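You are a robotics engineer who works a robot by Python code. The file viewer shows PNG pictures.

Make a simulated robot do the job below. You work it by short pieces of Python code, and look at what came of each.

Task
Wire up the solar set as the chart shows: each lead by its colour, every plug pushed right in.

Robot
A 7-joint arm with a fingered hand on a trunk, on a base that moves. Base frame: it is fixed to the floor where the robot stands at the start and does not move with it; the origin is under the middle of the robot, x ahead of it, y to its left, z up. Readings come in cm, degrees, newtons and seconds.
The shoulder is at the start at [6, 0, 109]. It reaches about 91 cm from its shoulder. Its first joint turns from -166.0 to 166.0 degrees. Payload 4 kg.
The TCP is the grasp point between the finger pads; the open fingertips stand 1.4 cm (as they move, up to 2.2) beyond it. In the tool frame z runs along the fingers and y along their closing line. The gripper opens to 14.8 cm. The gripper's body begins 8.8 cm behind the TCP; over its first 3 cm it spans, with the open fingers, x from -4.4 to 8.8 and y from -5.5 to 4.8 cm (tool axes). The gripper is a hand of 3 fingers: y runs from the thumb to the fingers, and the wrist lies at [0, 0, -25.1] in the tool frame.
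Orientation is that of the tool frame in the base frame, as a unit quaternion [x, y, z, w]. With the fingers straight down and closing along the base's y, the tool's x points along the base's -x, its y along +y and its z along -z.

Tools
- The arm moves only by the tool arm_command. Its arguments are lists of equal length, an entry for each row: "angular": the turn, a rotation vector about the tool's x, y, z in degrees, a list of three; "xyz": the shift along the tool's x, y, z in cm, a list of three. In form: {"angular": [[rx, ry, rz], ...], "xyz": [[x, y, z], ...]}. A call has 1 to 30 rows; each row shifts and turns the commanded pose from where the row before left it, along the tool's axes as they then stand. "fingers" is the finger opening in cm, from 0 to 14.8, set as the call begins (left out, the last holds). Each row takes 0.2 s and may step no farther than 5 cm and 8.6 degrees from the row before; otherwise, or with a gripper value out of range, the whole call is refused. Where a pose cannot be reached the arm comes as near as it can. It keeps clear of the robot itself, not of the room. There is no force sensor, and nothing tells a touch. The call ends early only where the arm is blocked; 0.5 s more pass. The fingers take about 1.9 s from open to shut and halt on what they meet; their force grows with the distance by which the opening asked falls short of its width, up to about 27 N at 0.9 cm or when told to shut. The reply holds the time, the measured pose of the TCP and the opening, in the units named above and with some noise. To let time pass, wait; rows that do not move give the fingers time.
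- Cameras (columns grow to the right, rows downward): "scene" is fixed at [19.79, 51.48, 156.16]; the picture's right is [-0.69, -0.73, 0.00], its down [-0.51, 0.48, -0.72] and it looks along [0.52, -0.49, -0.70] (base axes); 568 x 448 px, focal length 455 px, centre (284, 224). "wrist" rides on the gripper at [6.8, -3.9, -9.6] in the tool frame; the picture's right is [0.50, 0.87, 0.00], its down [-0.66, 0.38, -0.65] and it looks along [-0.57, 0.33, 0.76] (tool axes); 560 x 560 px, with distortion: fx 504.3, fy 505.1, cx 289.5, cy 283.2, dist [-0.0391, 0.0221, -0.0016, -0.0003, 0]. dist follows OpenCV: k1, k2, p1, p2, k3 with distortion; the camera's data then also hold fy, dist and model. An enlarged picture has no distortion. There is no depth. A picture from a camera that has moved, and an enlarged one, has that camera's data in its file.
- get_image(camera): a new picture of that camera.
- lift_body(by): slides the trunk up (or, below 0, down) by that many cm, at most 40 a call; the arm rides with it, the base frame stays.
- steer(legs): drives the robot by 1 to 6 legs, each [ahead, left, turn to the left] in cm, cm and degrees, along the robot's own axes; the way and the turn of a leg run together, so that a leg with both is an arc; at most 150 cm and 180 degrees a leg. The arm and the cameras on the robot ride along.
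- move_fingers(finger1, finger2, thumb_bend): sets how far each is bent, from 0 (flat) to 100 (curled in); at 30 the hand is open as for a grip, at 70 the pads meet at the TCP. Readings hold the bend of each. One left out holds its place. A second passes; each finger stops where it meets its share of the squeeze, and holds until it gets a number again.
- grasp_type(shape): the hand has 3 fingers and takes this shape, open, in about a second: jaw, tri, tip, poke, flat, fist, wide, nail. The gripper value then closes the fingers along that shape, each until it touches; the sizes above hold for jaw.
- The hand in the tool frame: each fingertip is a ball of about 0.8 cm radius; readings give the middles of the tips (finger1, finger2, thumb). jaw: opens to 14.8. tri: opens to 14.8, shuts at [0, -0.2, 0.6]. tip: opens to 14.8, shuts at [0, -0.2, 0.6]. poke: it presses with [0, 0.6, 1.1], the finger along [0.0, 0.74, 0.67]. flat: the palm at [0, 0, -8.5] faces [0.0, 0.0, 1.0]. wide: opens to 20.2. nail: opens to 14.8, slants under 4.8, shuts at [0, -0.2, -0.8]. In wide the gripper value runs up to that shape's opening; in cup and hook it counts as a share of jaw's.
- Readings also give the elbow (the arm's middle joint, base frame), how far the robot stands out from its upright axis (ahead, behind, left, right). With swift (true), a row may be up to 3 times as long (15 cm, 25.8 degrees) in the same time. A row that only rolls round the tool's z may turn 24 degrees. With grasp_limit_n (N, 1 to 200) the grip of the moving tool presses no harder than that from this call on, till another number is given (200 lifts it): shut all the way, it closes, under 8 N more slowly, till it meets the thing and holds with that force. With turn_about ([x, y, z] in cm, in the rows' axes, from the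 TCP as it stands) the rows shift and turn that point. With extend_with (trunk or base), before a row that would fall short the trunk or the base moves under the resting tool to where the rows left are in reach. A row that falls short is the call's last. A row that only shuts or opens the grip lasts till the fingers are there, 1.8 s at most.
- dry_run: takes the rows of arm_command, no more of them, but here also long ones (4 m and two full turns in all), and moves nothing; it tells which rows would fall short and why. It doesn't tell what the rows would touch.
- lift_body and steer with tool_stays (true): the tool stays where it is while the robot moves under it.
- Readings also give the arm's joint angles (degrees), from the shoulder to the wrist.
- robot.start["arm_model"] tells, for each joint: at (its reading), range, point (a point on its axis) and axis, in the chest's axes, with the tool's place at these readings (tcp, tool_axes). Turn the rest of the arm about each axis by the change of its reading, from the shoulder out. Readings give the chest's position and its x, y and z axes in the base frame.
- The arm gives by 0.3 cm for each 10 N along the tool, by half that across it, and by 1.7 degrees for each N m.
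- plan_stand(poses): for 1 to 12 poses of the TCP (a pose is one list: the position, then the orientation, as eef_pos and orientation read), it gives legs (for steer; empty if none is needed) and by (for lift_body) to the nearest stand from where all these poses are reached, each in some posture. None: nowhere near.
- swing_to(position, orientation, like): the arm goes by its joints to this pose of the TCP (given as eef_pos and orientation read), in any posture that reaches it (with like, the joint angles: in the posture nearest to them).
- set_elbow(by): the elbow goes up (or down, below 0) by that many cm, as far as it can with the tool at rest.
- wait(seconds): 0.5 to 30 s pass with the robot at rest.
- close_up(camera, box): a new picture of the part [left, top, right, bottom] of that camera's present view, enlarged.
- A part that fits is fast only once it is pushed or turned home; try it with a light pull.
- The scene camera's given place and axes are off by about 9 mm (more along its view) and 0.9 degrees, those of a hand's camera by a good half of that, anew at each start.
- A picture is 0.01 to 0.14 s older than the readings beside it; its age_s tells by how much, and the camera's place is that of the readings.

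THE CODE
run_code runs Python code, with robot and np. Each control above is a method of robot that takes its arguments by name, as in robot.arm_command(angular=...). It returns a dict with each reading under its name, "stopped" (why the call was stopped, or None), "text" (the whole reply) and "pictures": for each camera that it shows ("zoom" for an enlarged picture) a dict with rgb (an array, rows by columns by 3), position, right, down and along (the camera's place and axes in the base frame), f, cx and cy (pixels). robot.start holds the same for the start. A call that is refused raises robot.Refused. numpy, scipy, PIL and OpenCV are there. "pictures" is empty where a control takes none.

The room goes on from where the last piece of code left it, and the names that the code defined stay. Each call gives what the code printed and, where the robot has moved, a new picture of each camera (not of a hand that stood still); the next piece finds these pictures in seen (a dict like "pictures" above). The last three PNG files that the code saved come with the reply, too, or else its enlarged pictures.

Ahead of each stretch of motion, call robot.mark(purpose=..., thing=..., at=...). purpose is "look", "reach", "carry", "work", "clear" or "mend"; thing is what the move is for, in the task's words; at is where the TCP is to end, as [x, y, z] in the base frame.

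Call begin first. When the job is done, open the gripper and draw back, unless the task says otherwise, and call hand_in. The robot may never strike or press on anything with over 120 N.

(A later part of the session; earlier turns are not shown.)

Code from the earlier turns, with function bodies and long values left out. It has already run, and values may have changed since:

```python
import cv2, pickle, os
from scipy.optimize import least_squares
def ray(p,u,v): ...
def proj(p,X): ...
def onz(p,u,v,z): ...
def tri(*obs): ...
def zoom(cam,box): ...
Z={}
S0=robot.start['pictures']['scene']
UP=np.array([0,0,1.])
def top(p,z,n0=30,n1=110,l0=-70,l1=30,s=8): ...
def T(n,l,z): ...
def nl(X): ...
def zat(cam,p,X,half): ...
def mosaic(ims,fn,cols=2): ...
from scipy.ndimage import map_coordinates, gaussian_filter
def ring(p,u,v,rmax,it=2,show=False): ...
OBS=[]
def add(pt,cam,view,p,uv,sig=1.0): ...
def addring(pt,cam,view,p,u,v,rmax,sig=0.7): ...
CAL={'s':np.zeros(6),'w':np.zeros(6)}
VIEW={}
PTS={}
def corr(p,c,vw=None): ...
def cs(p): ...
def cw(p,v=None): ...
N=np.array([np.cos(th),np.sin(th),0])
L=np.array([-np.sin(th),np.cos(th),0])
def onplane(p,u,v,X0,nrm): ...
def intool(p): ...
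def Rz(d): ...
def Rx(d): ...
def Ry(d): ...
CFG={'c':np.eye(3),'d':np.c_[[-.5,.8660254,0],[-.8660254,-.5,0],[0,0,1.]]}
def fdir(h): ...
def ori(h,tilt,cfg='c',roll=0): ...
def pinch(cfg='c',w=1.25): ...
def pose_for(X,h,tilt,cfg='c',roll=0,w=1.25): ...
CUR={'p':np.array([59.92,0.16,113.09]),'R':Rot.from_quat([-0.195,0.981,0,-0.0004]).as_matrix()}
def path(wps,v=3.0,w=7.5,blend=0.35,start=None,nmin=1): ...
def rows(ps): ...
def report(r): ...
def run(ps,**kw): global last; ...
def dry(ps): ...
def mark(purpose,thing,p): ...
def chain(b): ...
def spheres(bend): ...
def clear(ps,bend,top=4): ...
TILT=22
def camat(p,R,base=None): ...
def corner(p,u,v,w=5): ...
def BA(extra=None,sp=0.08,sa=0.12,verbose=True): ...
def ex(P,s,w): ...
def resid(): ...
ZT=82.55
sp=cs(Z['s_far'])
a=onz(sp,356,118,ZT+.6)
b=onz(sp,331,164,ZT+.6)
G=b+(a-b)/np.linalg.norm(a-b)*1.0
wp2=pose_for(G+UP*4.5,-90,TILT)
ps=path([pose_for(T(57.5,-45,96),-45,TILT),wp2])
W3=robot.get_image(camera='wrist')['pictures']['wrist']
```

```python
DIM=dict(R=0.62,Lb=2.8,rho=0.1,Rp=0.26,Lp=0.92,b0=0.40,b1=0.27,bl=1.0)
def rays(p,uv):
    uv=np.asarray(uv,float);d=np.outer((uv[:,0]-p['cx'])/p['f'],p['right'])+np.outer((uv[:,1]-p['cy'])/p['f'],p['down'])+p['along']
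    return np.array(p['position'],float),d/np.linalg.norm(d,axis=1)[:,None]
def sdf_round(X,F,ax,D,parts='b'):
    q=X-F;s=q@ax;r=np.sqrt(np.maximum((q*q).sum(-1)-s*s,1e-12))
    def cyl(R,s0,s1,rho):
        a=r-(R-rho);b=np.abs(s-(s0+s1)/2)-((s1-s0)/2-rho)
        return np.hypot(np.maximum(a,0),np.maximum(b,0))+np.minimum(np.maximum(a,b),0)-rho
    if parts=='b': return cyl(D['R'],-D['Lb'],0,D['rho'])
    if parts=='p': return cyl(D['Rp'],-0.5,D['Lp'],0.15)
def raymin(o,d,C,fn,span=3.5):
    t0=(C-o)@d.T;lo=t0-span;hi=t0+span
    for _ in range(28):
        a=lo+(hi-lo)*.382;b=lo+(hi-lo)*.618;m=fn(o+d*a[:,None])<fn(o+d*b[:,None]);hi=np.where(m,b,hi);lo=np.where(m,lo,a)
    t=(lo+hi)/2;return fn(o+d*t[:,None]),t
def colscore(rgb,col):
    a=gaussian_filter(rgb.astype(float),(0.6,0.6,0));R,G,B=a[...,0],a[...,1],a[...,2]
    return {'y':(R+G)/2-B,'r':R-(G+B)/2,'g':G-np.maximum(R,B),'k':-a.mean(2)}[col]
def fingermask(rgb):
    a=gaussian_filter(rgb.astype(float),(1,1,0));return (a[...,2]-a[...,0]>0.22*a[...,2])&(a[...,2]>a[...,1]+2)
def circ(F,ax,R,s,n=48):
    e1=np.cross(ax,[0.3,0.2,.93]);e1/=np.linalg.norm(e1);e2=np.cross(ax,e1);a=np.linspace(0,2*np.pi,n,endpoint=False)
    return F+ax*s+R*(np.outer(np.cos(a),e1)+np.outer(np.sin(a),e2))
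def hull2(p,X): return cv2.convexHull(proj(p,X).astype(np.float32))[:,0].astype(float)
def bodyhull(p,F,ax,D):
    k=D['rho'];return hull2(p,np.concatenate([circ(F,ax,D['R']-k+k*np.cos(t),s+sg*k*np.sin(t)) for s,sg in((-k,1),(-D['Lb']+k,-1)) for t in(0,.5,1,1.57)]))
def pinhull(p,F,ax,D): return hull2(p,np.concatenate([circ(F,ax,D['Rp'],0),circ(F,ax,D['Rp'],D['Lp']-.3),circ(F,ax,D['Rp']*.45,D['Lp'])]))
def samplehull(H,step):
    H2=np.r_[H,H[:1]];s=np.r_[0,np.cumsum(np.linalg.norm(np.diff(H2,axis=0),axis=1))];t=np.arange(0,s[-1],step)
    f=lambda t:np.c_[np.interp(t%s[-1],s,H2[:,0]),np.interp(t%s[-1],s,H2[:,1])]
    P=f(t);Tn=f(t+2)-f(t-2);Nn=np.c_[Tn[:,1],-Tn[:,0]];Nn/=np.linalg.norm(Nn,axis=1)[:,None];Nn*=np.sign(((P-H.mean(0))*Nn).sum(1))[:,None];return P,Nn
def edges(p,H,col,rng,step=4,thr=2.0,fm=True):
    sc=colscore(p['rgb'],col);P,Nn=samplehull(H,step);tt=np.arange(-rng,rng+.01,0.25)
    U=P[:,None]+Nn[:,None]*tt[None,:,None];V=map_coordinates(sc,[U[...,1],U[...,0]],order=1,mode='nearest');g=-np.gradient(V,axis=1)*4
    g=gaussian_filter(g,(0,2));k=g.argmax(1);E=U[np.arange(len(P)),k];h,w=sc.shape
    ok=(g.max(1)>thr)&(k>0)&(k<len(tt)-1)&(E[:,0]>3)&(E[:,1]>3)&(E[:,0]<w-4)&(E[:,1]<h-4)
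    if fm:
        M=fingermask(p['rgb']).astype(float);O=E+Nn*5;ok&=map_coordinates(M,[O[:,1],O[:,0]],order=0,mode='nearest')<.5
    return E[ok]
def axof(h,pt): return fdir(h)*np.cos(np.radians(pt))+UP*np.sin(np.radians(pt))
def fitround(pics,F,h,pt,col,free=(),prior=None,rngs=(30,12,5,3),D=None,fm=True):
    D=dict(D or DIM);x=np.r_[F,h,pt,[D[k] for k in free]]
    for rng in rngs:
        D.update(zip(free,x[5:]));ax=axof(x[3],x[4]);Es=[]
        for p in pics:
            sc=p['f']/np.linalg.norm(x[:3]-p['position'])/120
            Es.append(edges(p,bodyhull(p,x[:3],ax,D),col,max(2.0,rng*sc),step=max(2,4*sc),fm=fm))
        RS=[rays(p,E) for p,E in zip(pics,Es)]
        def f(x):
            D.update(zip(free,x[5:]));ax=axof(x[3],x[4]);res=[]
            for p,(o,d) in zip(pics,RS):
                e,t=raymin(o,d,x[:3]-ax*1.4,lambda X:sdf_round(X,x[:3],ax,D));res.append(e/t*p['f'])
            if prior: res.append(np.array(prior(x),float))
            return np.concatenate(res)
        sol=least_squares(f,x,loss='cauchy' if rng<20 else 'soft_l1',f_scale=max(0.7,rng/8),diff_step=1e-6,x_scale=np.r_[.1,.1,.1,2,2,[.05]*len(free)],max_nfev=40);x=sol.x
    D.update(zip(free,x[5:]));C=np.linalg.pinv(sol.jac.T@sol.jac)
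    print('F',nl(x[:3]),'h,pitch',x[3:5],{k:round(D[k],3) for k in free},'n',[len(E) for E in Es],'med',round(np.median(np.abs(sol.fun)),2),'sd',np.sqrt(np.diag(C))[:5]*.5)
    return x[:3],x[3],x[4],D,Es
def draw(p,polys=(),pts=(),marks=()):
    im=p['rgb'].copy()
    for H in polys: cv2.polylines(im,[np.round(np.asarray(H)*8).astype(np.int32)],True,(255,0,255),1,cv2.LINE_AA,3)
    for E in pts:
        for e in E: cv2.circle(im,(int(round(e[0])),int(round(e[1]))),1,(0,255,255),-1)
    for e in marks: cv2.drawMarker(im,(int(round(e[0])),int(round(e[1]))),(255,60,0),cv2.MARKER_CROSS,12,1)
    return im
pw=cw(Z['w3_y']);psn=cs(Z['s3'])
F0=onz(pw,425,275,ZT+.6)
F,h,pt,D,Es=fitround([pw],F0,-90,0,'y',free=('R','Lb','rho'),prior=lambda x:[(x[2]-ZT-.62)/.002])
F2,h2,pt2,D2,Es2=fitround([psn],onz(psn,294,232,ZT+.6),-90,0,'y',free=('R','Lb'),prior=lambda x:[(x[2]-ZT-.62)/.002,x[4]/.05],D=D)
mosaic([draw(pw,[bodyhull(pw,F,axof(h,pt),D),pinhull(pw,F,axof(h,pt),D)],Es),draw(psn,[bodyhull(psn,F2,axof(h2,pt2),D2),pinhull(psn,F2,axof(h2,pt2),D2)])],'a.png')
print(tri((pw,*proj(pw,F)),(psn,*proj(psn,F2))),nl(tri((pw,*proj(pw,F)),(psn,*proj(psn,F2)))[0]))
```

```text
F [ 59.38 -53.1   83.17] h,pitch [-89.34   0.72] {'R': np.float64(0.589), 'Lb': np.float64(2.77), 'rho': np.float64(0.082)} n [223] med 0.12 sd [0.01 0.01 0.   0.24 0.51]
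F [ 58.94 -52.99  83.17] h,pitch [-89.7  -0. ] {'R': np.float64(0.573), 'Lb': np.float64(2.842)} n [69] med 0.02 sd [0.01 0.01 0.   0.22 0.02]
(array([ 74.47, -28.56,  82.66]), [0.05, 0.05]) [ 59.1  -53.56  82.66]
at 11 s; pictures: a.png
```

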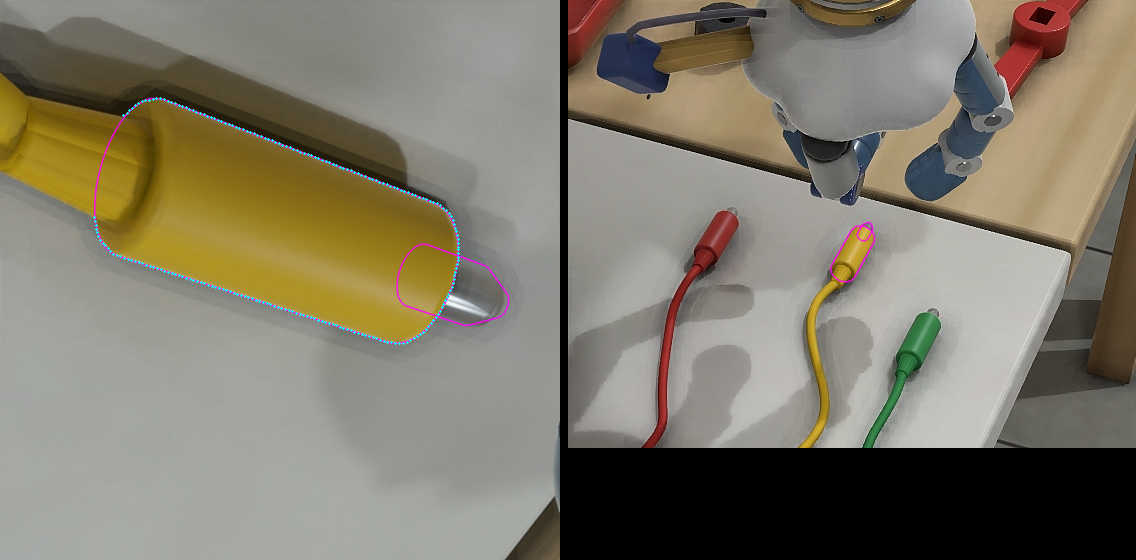

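```python
DIM.update(R=0.6,Lb=2.82,rho=0.083,Lp=0.9,Rp=0.26)
Z['w3_g']=zoom('wrist',[15,130,175,290]);Z['s3b']=zoom('scene',[305,150,400,225])
OBS[:]=[o for o in OBS if o[0] not in('rtip','rboot','ytip','yboot')]
for k in('rtip','rboot','ytip','yboot'): PTS.pop(k,None)
ims=[]
def plugobs(name,cam,view,key,F0,h0,col):
    p=cs(Z[key]) if cam=='s' else cw(Z[key],view)
    F,h,pt,D,Es=fitround([p],F0,h0,0,col,prior=lambda x:[x[4]/.3],rngs=(60,30,12,5,3),fm=False)
    ax=axof(h,pt);add(name+'F',cam,view,Z[key],proj(p,F),0.8);add(name+'B',cam,view,Z[key],proj(p,F-ax*D['Lb']),0.8)
    ims.append(draw(p,[bodyhull(p,F,ax,D),pinhull(p,F,ax,D)]));return F
for name,F0,h0,col,vs in [('yR',T(59.2,-53.1,83.15),-90,'y',[('w',3,'w3_y'),('s','s','s3b')]),('gR',T(54.7,-48.5,83.15),-90,'g',[('w',3,'w3_g'),('s','s','s3b')]),
   ('rL',T(64.35,9.4,83.15),90,'r',[('w',0,'w_near'),('w',1,'w1_near'),('s','s','s_near')]),('yL',T(58.57,7.85,83.15),90,'y',[('w',0,'w_near'),('w',1,'w1_near'),('s','s','s_near')])]:
    for c,v,k in vs: print(name,k,end=' ');plugobs(name,c,v,k,F0,h0,col)
mosaic([cv2.resize(i,None,fx=.6,fy=.6,interpolation=cv2.INTER_AREA) for i in ims],'a.png',4)
def ex(P,s,w):
    e=[(P[k][2]-P['B'][2])/0.01 for k in ['A','C','D','lamp','roof']]+[(P[k+j][2]-P['yRF'][2])/0.02 for k in('yR','gR','rL','yL') for j in 'FB']
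    e+=[(np.linalg.norm(P[k+'F']-P[k+'B'])-np.linalg.norm(P['yRF']-P['yRB']))/0.015 for k in('gR','rL','yL')]
    return e
sol=BA(ex,verbose=False);sol=BA(ex);resid();print(np.linalg.norm(PTS['yRF']-PTS['yRB']))
```

```text
yR w3_y F [ 59.27 -53.27  82.95] h,pitch [-89.32   0.78] {} n [229] med 0.11 sd [0.   0.   0.   0.08 0.17]
yR s3b F [ 59.58 -55.67  81.04] h,pitch [-89.72   0.1 ] {} n [69] med 0.23 sd [0.25 0.37 0.34 0.25 0.21]
gR w3_g F [ 54.65 -48.67  82.86] h,pitch [-88.93   1.3 ] {} n [242] med 0.14 sd [0.01 0.01 0.01 0.31 0.36]
gR s3b F [ 55.26 -52.69  79.68] h,pitch [-91.33   5.05] {} n [75] med 0.09 sd [0.31 0.49 0.45 0.34 1.04]
rL w_near F [66.35 10.8  80.95] h,pitch [90.58  0.04] {} n [129] med 0.07 sd [0.06 0.09 0.09 0.21 0.16]
rL w1_near F [64.75 10.15 82.23] h,pitch [91.55  2.85] {} n [209] med 0.06 sd [0.   0.05 0.05 0.13 0.33]
rL s_near F [65.22  8.32 80.88] h,pitch [90.34 -0.07] {} n [103] med 0.23 sd [0.13 0.07 0.26 0.18 0.17]
yL w_near F [59.91  8.94 81.39] h,pitch [92.61  2.98] {} n [142] med 0.14 sd [0.04 0.08 0.09 1.   1.33]
yL w1_near F [58.83  8.59 82.23] h,pitch [91.06  3.09] {} n [227] med 0.1 sd [0.01 0.04 0.04 0.09 0.32]
yL s_near F [59.49  6.06 80.1 ] h,pitch [90.27 -0.02] {} n [85] med 0.06 sd [0.1  0.08 0.23 0.18 0.15]
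cost 38.36063712880892 n 144
scene [-0.35  0.75 -2.98  0.23 -0.17  0.76] [0.43 0.35 0.52 0.18 0.22 0.25]
wrist [-0.13  0.01  1.29 -0.43 -0.14 -0.41] [0.16 0.26 0.26 0.2  0.21 0.19]
A [ 91.45 -10.25  86.61] [0.24 0.21 0.36]
B [ 91.44 -16.08  86.61] [0.22 0.2  0.36]
C [ 91.43 -21.9   86.61] [0.21 0.19 0.36]
D [ 91.43 -27.71  86.61] [0.2  0.19 0.36]
Dbl [ 91.44 -27.17  88.03] [0.22 0.19 0.37]
Dtl [ 91.39 -27.17  90.31] [0.21 0.19 0.36]
bat [ 70.93 -40.26  86.73] [0.41 0.14 0.44]
gRB [ 54.54 -45.71  82.47] [0.1  0.12 0.35]
gRF [ 54.51 -48.53  82.47] [0.11 0.13 0.35]
lamp [91.46 -0.39 86.61] [0.26 0.24 0.36]
rLB [65.06  6.74 82.44] [0.21 0.21 0.35]
rLF [65.03  9.57 82.47] [0.22 0.23 0.35]
roof [91.47  9.7  86.62] [0.29 0.28 0.36]
yLB [59.16  5.1  82.48] [0.19 0.2  0.36]
yLF [59.13  7.93 82.52] [0.2  0.21 0.35]
yRB [ 59.06 -50.36  82.46] [0.11 0.13 0.35]
yRF [ 59.06 -53.2   82.47] [0.12 0.14 0.35]
0 [-0.   -0.01 -0.04  0.01  0.12  0.08]
1 [-0.02 -0.04  0.04  0.   -0.11  0.02]
2 [ 0.05  0.02  0.02  0.02 -0.04 -0.02]
3 [-0.02  0.01 -0.01  0.03  0.01 -0.07]
gRB s s [ 1.   -2.02]
rLF w 0 [ 3.16 -0.11]
rLB w 0 [-1.67 -1.01]
rLB w 1 [1.16 1.7 ]
rLB s s [ 0.51 -2.02]
yLF w 1 [-0.71 -1.46]
yLF s s [-0.76  2.77]
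2.8362314877838446
at 11 s; pictures: a.png
```

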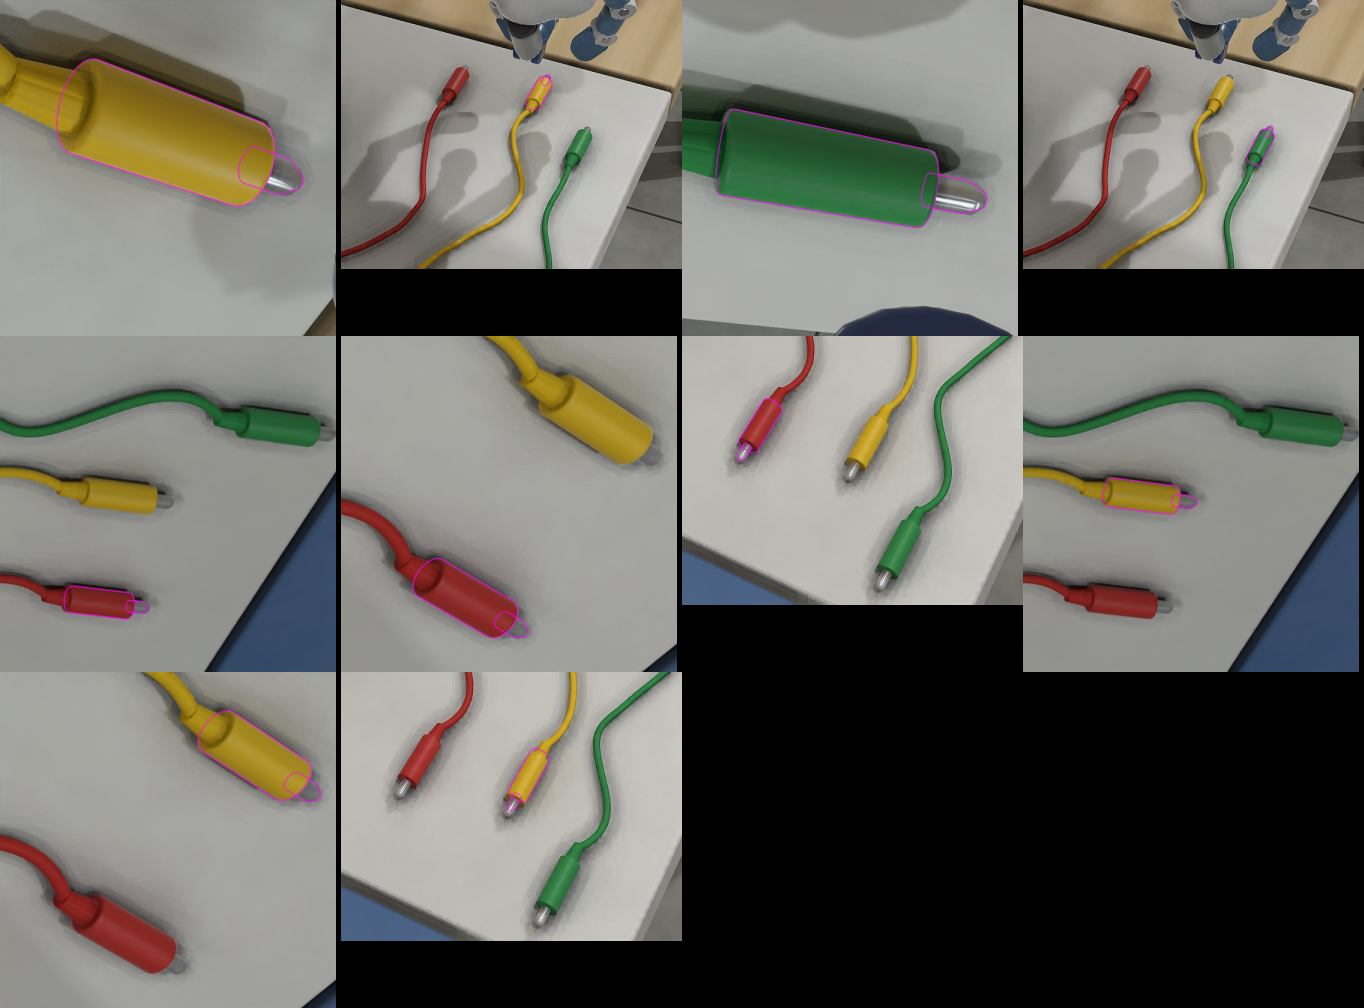

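```python
for i,o in enumerate(OBS):
    if o[0][:2] in('yR','gR','rL','yL') and o[2]!=3: OBS[i]=o[:5]+(2.5,)
sol=BA(ex,verbose=False);sol=BA(ex,verbose=False);print(CAL,{k:nl(PTS[k]) for k in('yRF','yRB','C','A','roof')},sol.cost)
ZT=PTS['yRF'][2]-0.6
ax=PTS['yRF']-PTS['yRB'];ax/=np.linalg.norm(ax);hy=np.degrees(np.arctan2(ax@L,ax@N));print(ZT,hy)
G=PTS['yRF']-ax*1.9;G[2]=ZT+0.8
r=run(path([pose_for(G+UP*0.8,hy,TILT)],v=2))
W4=robot.get_image(camera='wrist')['pictures']['wrist']
Z['w4_y']=zoom('wrist',[215,130,465,380])
Z['s4']=zat('scene',cs(S0),G+UP*1,38)
mosaic([Z['w4_y'],Z['s4']],'a.png')
```

```text
{'s': array([-0.33,  0.55, -2.75,  0.14, -0.12,  0.37]), 'w': array([-0.07,  0.13,  1.28, -0.16, -0.11, -0.51])} {'yRF': array([ 59.11, -53.21,  82.61]), 'yRB': array([ 59.09, -50.39,  82.6 ]), 'C': array([ 91.25, -21.81,  86.56]), 'A': array([ 91.22, -10.18,  86.56]), 'roof': array([91.15,  9.68, 86.56])} 11.498592599376073
82.00714213073803 -89.65526788223939
t 12.8 stop None tcp [ 59.16 -50.49  84.02] err [ 0.07 -0.16  0.16] rot [0.06 0.08 0.05] bend [60.0, 60.0, 100.0] tips [[2.32, 1.36, 0.6], [-2.33, 1.3, 0.65], [0.07, 2.79, -3.82]] q [-9.6, 51.8, -52.6, 113.3, 47.3, 26.1, 22.5]
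at 13 s; pictures: scene, wrist, a.png
```

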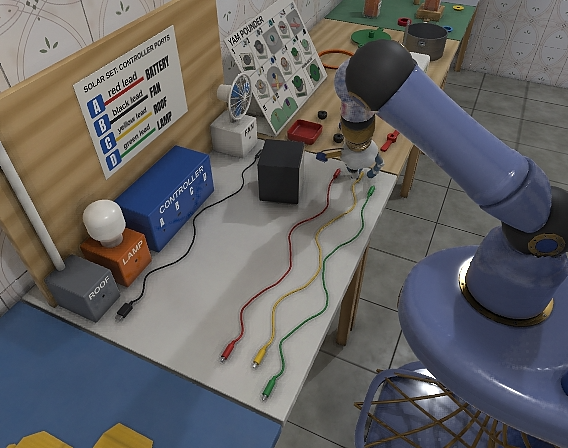

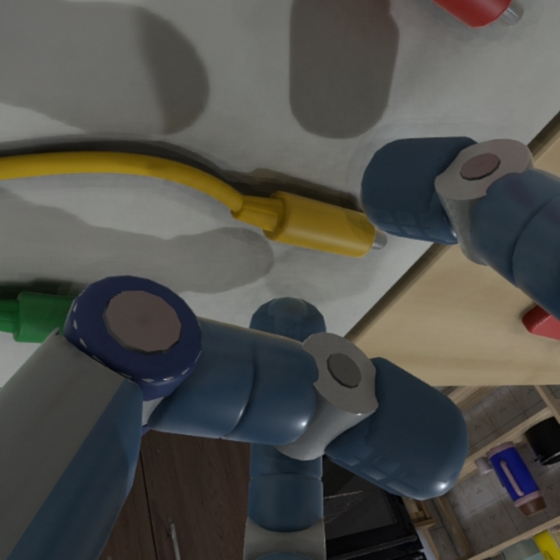

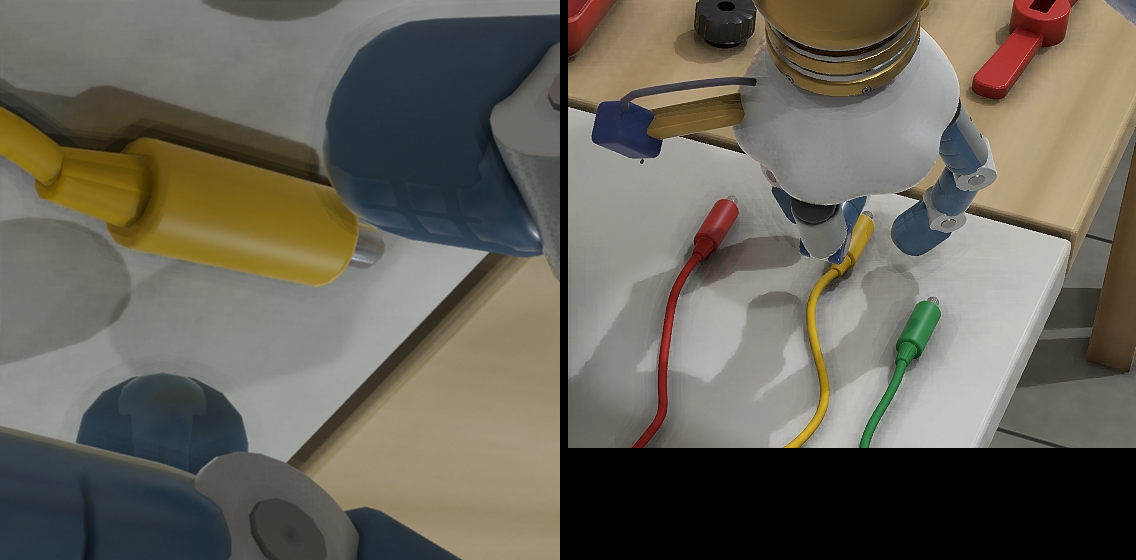

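```python
ims=[]
F=plugobs('yR','w',4,'w4_y',PTS['yRF'],-89.5,'y')
sol=BA(ex,verbose=False);sol=BA(ex,verbose=False);print(CAL,{k:nl(PTS[k]) for k in('yRF','yRB','C')},sol.cost,VIEW[3],VIEW[4],np.linalg.norm(PTS['yRF']-PTS['yRB']))
for k,v in(('w3_y',3),('w4_y',4)): fitround([cw(Z[k],v)],PTS['yRF'],-89.5,0,'y',rngs=(20,8,3))
ZT=PTS['yRF'][2]-0.6
G=PTS['yRF']-fdir(-89.5)*1.9;G[2]=ZT+0.8
OFF=T(0.03,-0.13,0.12)
p,R=pose_for(G-OFF-UP*0.15,-89.5,TILT);print(nl(p-CUR['p']))
r=run(path([(p,R)],v=0.6))
Z['w5_y']=zoom('wrist',[215,130,465,380])
Z['s5']=zat('scene',cs(S0),G+UP*1,38)
mosaic([Z['w5_y'],Z['s5']],'a.png')
```

```text
F [ 59.04 -53.21  82.5 ] h,pitch [-88.8    1.34] {} n [204] med 0.12 sd [0.   0.01 0.   0.13 0.17]
{'s': array([-0.3 ,  0.57, -2.72,  0.14, -0.14,  0.37]), 'w': array([-0.04,  0.16,  1.27, -0.14, -0.12, -0.52])} {'yRF': array([ 59.11, -53.17,  82.63]), 'yRB': array([ 59.09, -50.34,  82.62]), 'C': array([ 91.24, -21.79,  86.57])} 11.985648734609933 [-0.04  0.06 -0.    0.04  0.04 -0.02] [ 0.02 -0.05  0.01 -0.01 -0.01  0.  ] 2.825062230778938
F [ 59.1  -53.19  82.6 ] h,pitch [-89.37   0.83] {} n [228] med 0.12 sd [0.   0.   0.   0.08 0.17]
F [ 59.04 -53.28  82.53] h,pitch [-88.77   1.36] {} n [204] med 0.12 sd [0.   0.01 0.   0.13 0.17]
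[-0.03  0.18 -1.05]
t 13.9 stop None tcp [ 59.03 -50.34  83.08] err [-0.02 -0.19  0.27] rot [ 0.06  0.08 -0.1 ] bend [60.0, 60.0, 100.0] tips [[2.32, 1.36, 0.6], [-2.28, 1.38, 0.61], [0.07, 2.79, -3.82]] q [-9.1, 52.6, -51.3, 113.4, 48.1, 24.8, 22.4]
at 14 s; pictures: scene, wrist, a.png
```

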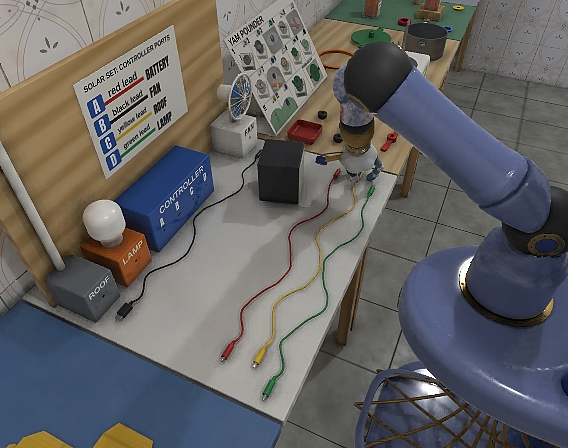

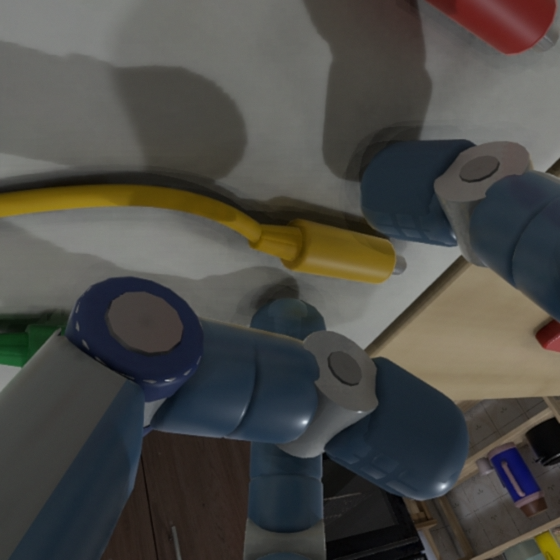

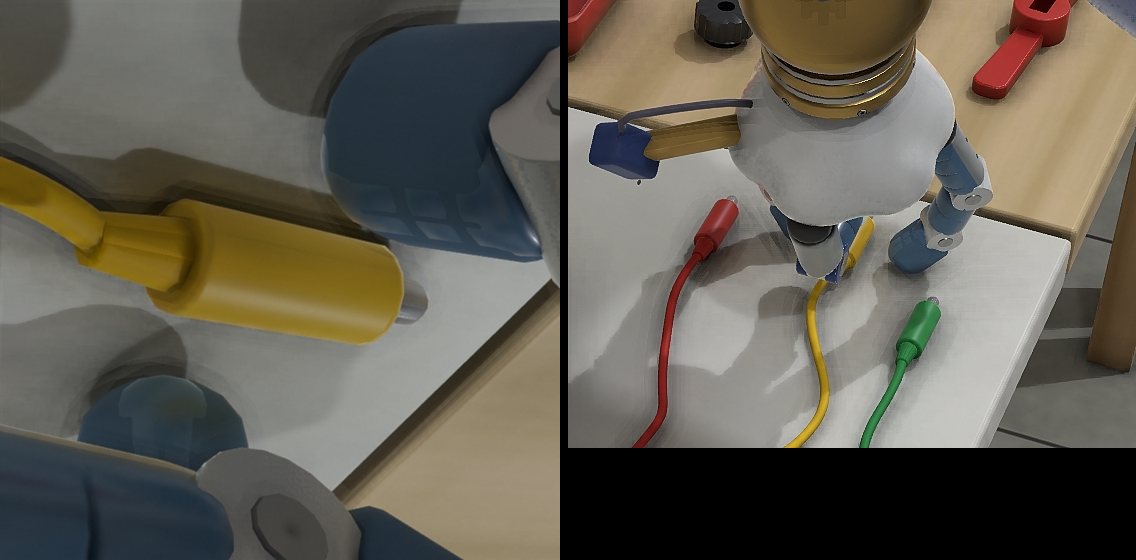

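```python
r=run([(CUR['p']+UP*0.2,CUR['R'])])
r=robot.move_fingers(finger1=70,finger2=70);report(r)
Z['w6_y']=zoom('wrist',[215,130,465,380])
Z['s6']=zat('scene',cs(S0),G+UP*1,38)
mosaic([Z['w6_y'],Z['s6']],'a.png')
```

```text
t 14.6 stop None tcp [ 59.07 -50.25  83.19] err [ 0.01 -0.1   0.18] rot [ 0.06  0.08 -0.1 ] bend [60.0, 60.0, 100.0] tips [[2.44, 1.23, 0.47], [-2.35, 1.31, 0.61], [0.07, 2.79, -3.82]] q [-9.2, 52.3, -51.3, 113.6, 48.1, 24.8, 22.3]
t 15.8 stop None tcp [ 59.   -50.22  83.58] err [-0.05 -0.06  0.57] rot [-0.38  0.16 -0.12] bend [68.0, 63.0, 100.0] tips [[0.81, 0.54, 0.89], [-1.47, 0.8, 1.12], [0.07, 2.79, -3.82]] q [-9.9, 52.3, -52.3, 113.5, 47.6, 25.3, 22.9]
at 16 s; pictures: scene, wrist, a.png
```

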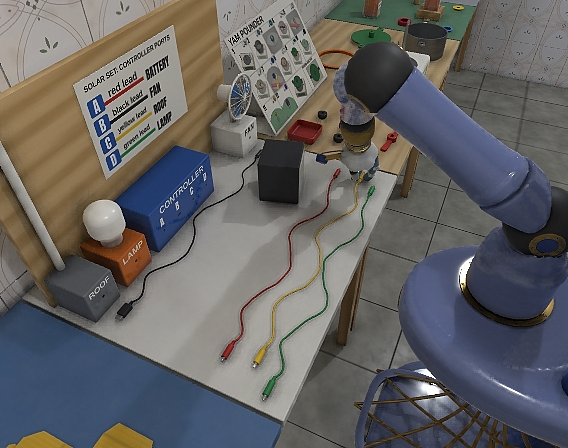

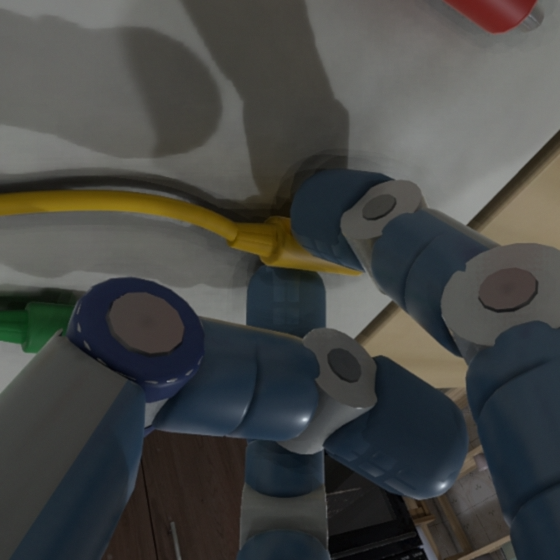

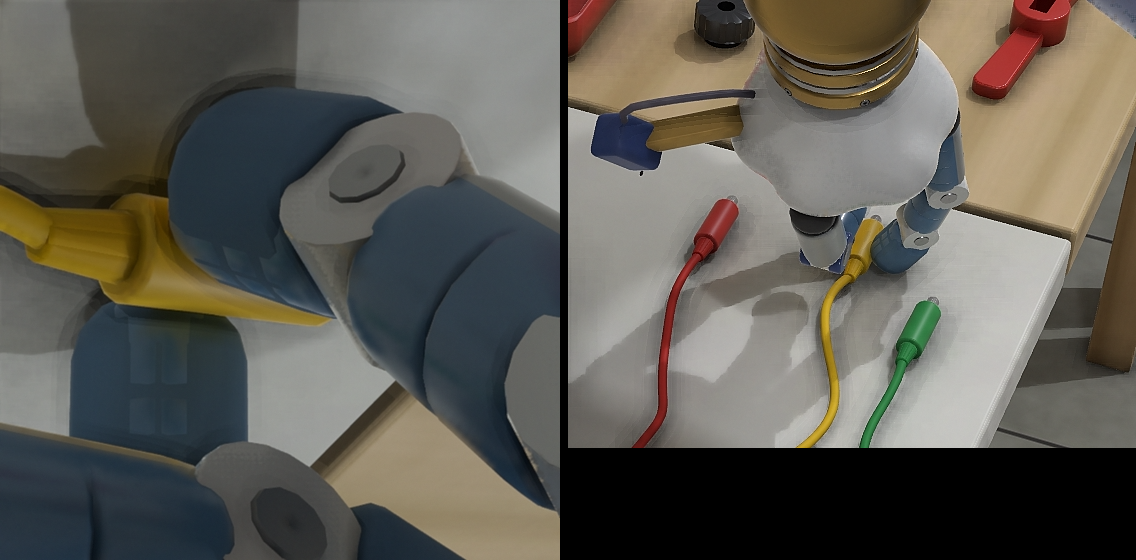

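```python
mark('carry','yellow lead plug to port C',PTS['C']-N*2.7)
r=run(path([(CUR['p']+UP*3.4+L*0.5,CUR['R'])],v=0.9))
Z['w7_y']=zoom('wrist',[215,130,465,380])
Z['s7']=zat('scene',cs(S0),G+UP*3,38)
mosaic([Z['w7_y'],Z['s7']],'a.png')
```

```text
t 17.4 stop None tcp [ 59.25 -49.87  86.49] err [ 0.19 -0.22  0.08] rot [ 0.32  0.14 -0.14] bend [70.0, 68.0, 100.0] tips [[0.54, 0.3, 0.82], [-0.77, 0.0, 1.01], [0.04, 2.81, -4.12]] q [-13.2, 49.5, -56.5, 114.0, 44.4, 29.1, 24.8]
at 17 s; pictures: scene, wrist, a.png
```

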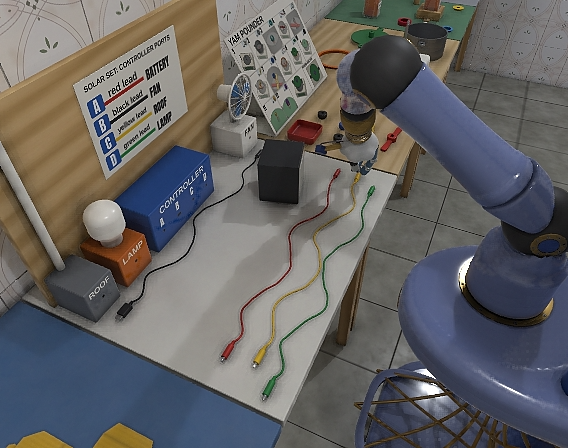

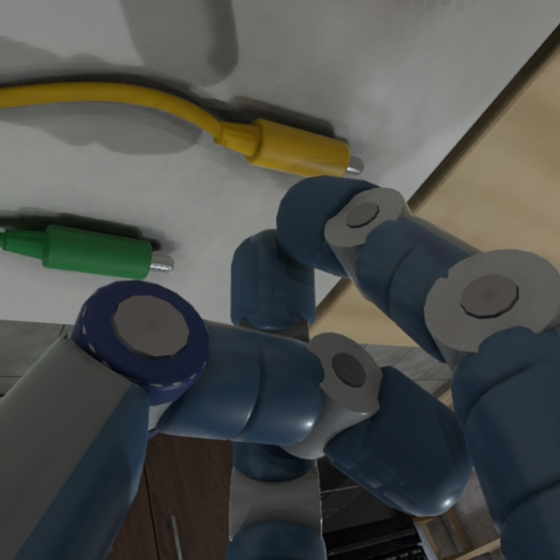

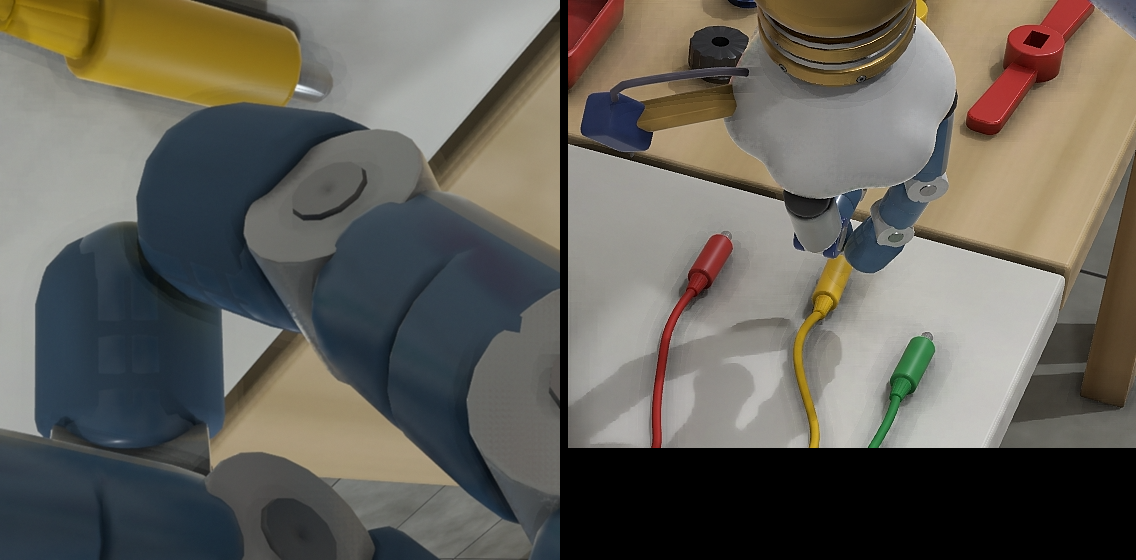

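```python
def tp(p): return intool(p)
def toolfit(key,F,axw,col,Rw,**kw):
    pass
for k in('w5_y','w6_y','w7_y'):
    p=cw(Z[k]);F,h,pt,D,Es=fitround([p],PTS['yRF']-N*(0 if k=='w5_y' else .3),-89.5,0,'y',rngs=(50,25,8,3),prior=lambda x:[(x[2]-82.58)/(.02 if k=='w6_y' else 5),(x[4]-1)/(.3 if k=='w6_y' else 5)])
    Z[k+'_fit']=(F,h,pt)
ims=[]
for k,tips in(('w5_y',[[2.32,1.36,0.6],[-2.28,1.38,0.61]]),('w6_y',[[0.81,0.54,0.89],[-1.47,0.8,1.12]]),('w7_y',[[0.54,0.3,0.82],[-0.77,0.0,1.01]])):
    p=cw(Z[k]);F,h,pt=Z[k+'_fit'];q=intool(Z[k]);M=np.c_[p['right'],p['down'],p['along']];Mq=np.c_[q['right'],q['down'],q['along']]
    Rw=M@Mq.T;Pw=p['position']-Rw@q['position']
    print(k,'tcp',nl(Pw),'tips',[nl(Pw+Rw@t) for t in tips],'plug at grip',nl(F-axof(h,pt)*1.9))
    polys=[bodyhull(p,F,axof(h,pt),DIM)]
    for t in tips:
        d=np.array(t)-q['position'];polys.append(hull2(q,circ(np.array(t),d/np.linalg.norm(d),0.8,0)))
    ims.append(draw(Z[k],polys))
mosaic(ims,'a.png',3)
```

```text
F [ 59.06 -53.26  82.72] h,pitch [-88.81   1.36] {} n [213] med 0.14 sd [0.   0.01 0.   0.12 0.14]
F [ 58.62 -53.13  82.52] h,pitch [-86.11   1.02] {} n [110] med 0.19 sd [0.   0.01 0.01 0.13 0.14]
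F [ 62.52 -48.42  89.73] h,pitch [-86.38  -1.61] {} n [43] med 0.55 sd [0.48 1.09 1.51 3.52 5.86]
w5_y tcp [ 59.03 -50.2   83.2 ] tips [array([ 61.36, -51.67,  83.15]), array([ 56.76, -51.72,  83.15])] plug at grip [ 59.02 -51.36  82.67]
w6_y tcp [ 58.97 -50.21  83.6 ] tips [array([ 59.78, -51.04,  82.98]), array([ 57.51, -51.38,  82.88])] plug at grip [ 58.49 -51.24  82.48]
w7_y tcp [ 59.06 -49.56  86.53] tips [array([ 59.61, -50.14,  85.88]), array([ 58.29, -49.94,  85.6 ])] plug at grip [ 62.4  -46.52  89.78]
at 17 s; pictures: a.png
```

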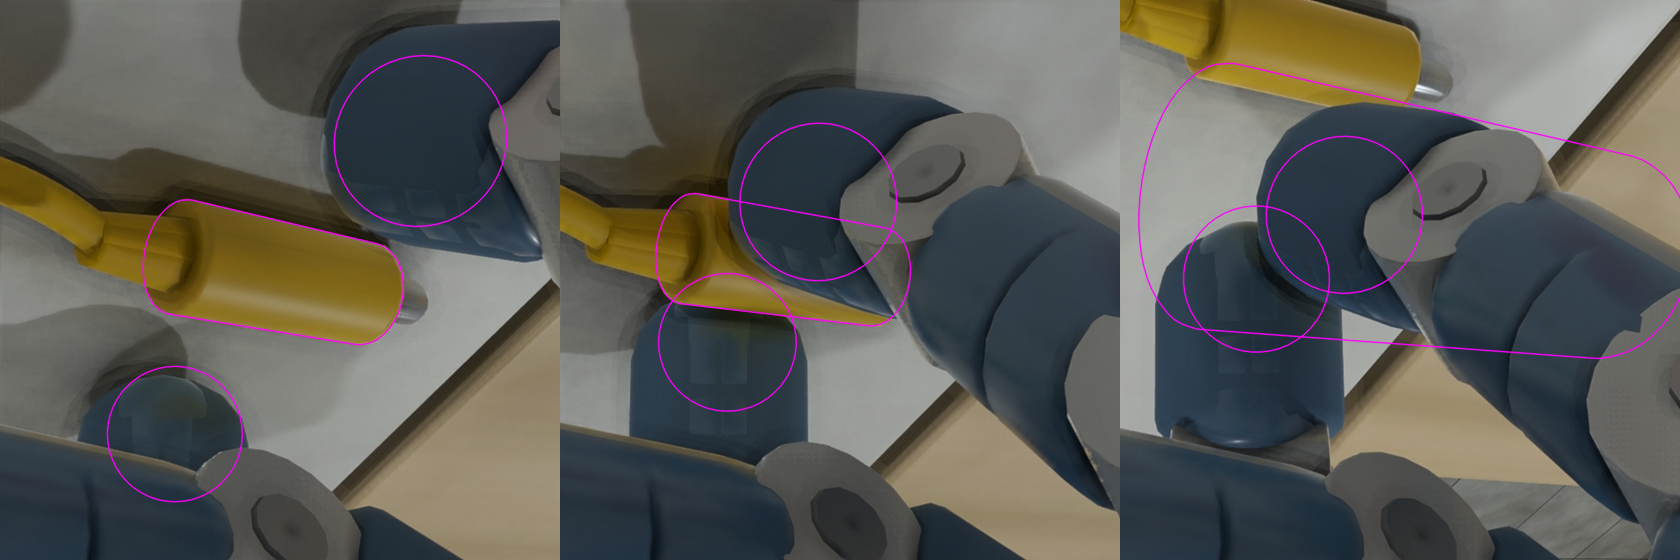

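```python
mark('mend','yellow lead plug: new grip after the pinch slipped',T(58.6,-51.5,87))
p,R=pose_for(T(58.6,-51.6,86.8),-86.5,0)
r=run(path([(p,R)]))
r=robot.grasp_type(shape='nail');report(r);print(r['opening'],r['shape'])
r=run([(CUR['p'],CUR['R'])],fingers=2.6,grasp_limit_n=5);print(r['opening'])
Z['s8']=zat('scene',cs(S0),CUR['p']+UP*1,38)
Z['w8']=zoom('wrist',[140,130,440,430])
mosaic([Z['w8'],Z['s8']],'a.png')
```

```text
t 18.8 stop None tcp [ 58.59 -50.99  87.46] err [ 0.04 -0.21  0.06] rot [-0.15 -0.21 -0.1 ] bend [70.0, 68.0, 100.0] tips [[0.54, 0.3, 0.82], [-0.77, 0.0, 1.01], [0.03, 2.8, -3.97]] q [7.3, 46.7, -47.9, 101.0, 43.1, 52.2, 13.8]
t 19.7 stop None tcp [ 58.61 -50.96  87.46] err [ 0.06 -0.18  0.06] rot [-0.15 -0.21 -0.21] bend [31.0, 31.0, 32.0] tips [[7.01, 4.05, 0.7], [-6.89, 3.96, 0.67], [0.0, -7.9, 0.65]] q [7.3, 46.7, -47.9, 101.0, 43.1, 52.2, 13.8]
14.07 nail
t 22.7 stop None tcp [ 58.6  -50.97  87.46] err [ 0.05 -0.19  0.06] rot [-0.15 -0.21 -0.21] bend [69.0, 69.0, 56.0] tips [[1.72, 1.05, -0.83], [-1.8, 0.96, -0.92], [0.06, -2.07, -0.79]] q [7.3, 46.7, -47.9, 101.0, 43.1, 52.2, 13.8]
2.58
at 23 s; pictures: scene, wrist, a.png
```

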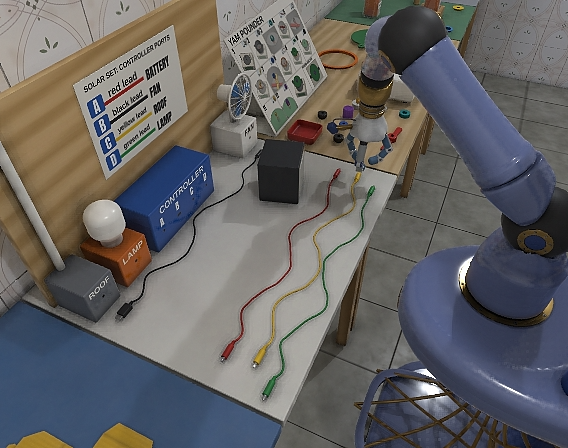

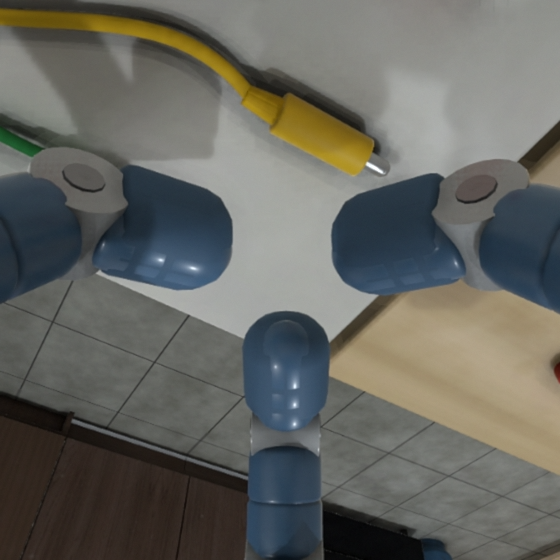

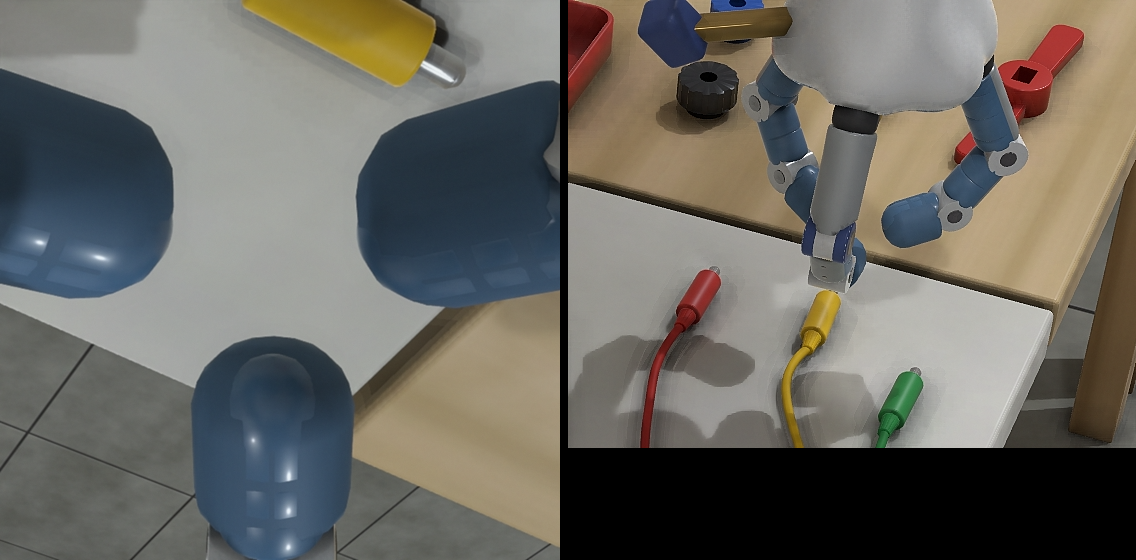

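```python
r=robot.move_fingers(thumb_bend=100);report(r)
Z['s9']=zat('scene',cs(S0),CUR['p']+UP*2,38)
Z['w9']=zoom('wrist',[195,60,425,290])
p=cw(Z['w9']);F,h,pt,D,Es=fitround([p],onz(p,410,245,82.6),-86,0,'y',rngs=(50,25,8,3))
mosaic([draw(Z['w9'],[bodyhull(p,F,axof(h,pt),DIM)]),Z['s9']],'a.png')
```

```text
t 23.9 stop None tcp [ 58.6  -50.97  87.46] err [ 0.05 -0.19  0.06] rot [-0.15 -0.21 -0.21] bend [68.0, 68.0, 87.0] tips [[1.75, 1.15, -0.87], [-1.77, 1.07, -0.78], [-0.12, -0.74, -1.07]] q [7.3, 46.7, -47.9, 101.0, 43.1, 52.2, 13.8]
F [ 59.7  -52.51  82.66] h,pitch [-84.92   1.63] {} n [206] med 0.11 sd [0.01 0.01 0.02 0.26 0.7 ]
at 24 s; pictures: scene, wrist, a.png
```

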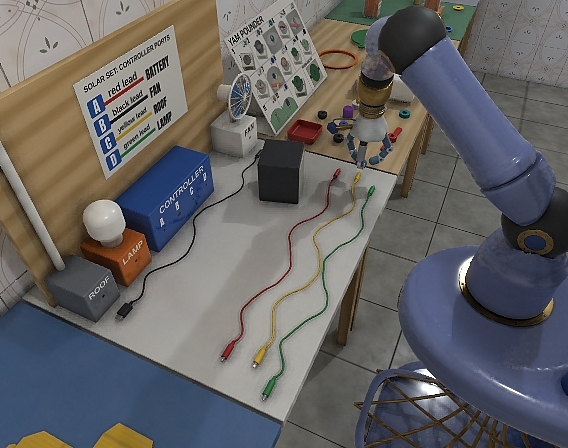

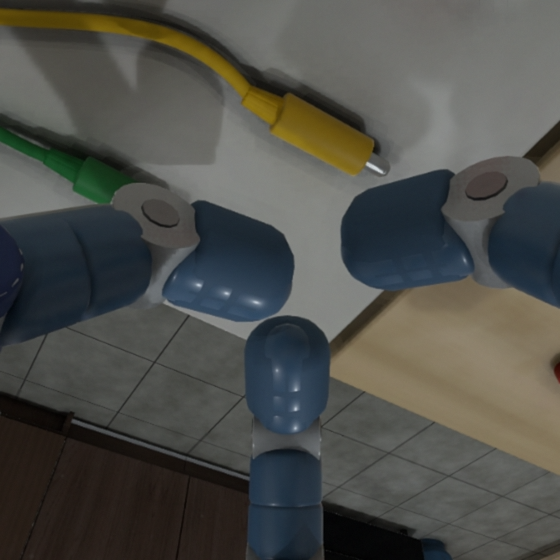

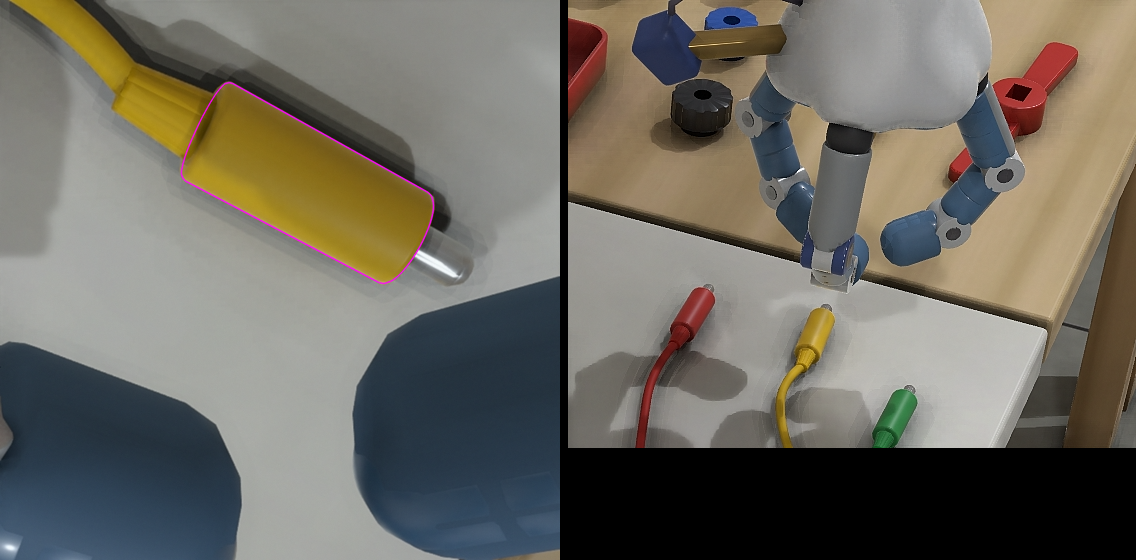

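```python
Fy,hy=F.copy(),h
TILT=18
def npinch(cfg='c'): return CFG[cfg]@np.array([0,0.76,-0.9])
def npose(X,h,tilt=None,cfg='c',roll=0):
    R=ori(h,TILT if tilt is None else tilt,cfg,roll);return (np.asarray(X,float)-R@npinch(cfg),R)
OFF=T(0.04,-0.17,0.08)
G=Fy-fdir(hy)*2.05;G[2]=83.15
r=run(path([npose(G-OFF+UP*2.2,hy)],v=1.2,w=4),grasp_limit_n=10)
r=robot.wait(seconds=0.5);report(r)
```

```text
t 25.8 stop None tcp [ 59.45 -49.98  84.33] err [ 0.01 -0.13  0.15] rot [ 0.01 -0.19 -0.15] bend [68.0, 68.0, 100.0] tips [[1.75, 1.15, -0.87], [-1.77, 1.07, -0.78], [-0.03, 2.67, -4.15]] q [-6.2, 49.0, -49.9, 113.0, 47.9, 27.6, 15.5]
t 26.3 stop None tcp [ 59.45 -49.98  84.34] err [ 0.01 -0.13  0.16] rot [ 0.01 -0.19 -0.15] bend [68.0, 68.0, 100.0] tips [[1.75, 1.15, -0.87], [-1.77, 1.07, -0.78], [0.03, 2.86, -3.88]] q [-6.2, 49.0, -49.9, 112.9, 47.9, 27.6, 15.5]
at 26 s; pictures: scene, wrist
```

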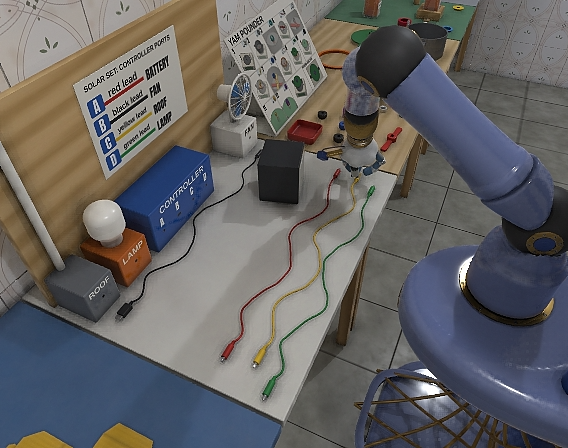

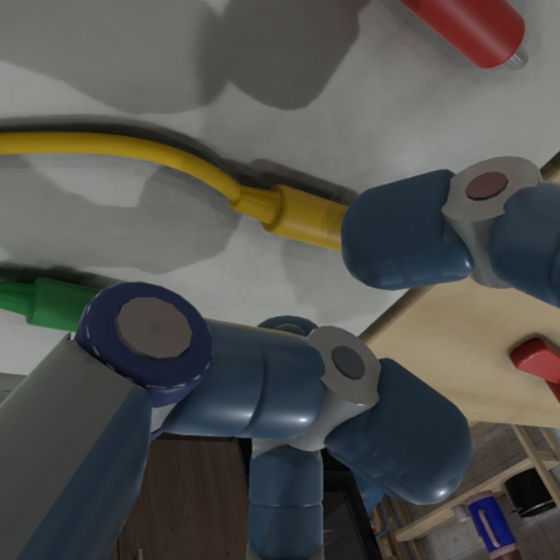

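```python
def toolpose(z):
    p=cw(z);q=intool(z);M=np.c_[p['right'],p['down'],p['along']];Mq=np.c_[q['right'],q['down'],q['along']]
    Rw=M@Mq.T;return p['position']-Rw@q['position'],Rw
Z['w10']=zoom('wrist',[215,130,465,380])
p=cw(Z['w10']);F,h,pt,D,Es=fitround([p],Fy,hy,0,'y',rngs=(30,12,5,3),prior=lambda x:[(x[2]-82.62)/.03,(x[4]-1.3)/.3,(x[3]-hy)/.5])
Pw,Rw=toolpose(Z['w10']);d=(F-fdir(h)*2.05)-(Pw+Rw@npinch());print(nl(d),nl(Pw),nl(CUR['p']))
d[2]=-2.35
r=run(path([(CUR['p']+d,CUR['R'])],v=0.8),grasp_limit_n=5)
Z['w11']=zoom('wrist',[215,130,465,380]);Z['s11']=zat('scene',cs(S0),G+UP*1,38)
mosaic([Z['w11'],Z['s11']],'a.png')
```

```text
F [ 59.64 -52.51  82.67] h,pitch [-84.67   1.1 ] {} n [147] med 0.03 sd [0.01 0.01 0.02 0.31 0.46]
[ 0.02 -0.31 -2.8 ] [ 59.39 -49.72  84.37] [ 59.44 -49.85  84.18]
t 27.6 stop None tcp [ 59.49 -50.35  81.96] err [ 0.03 -0.19  0.13] rot [-0.1  -0.16 -0.04] bend [68.0, 68.0, 100.0] tips [[1.75, 1.15, -0.87], [-1.77, 1.07, -0.78], [0.04, 2.84, -4.11]] q [-3.1, 51.1, -46.1, 112.2, 50.1, 24.8, 13.8]
at 28 s; pictures: scene, wrist, a.png
```

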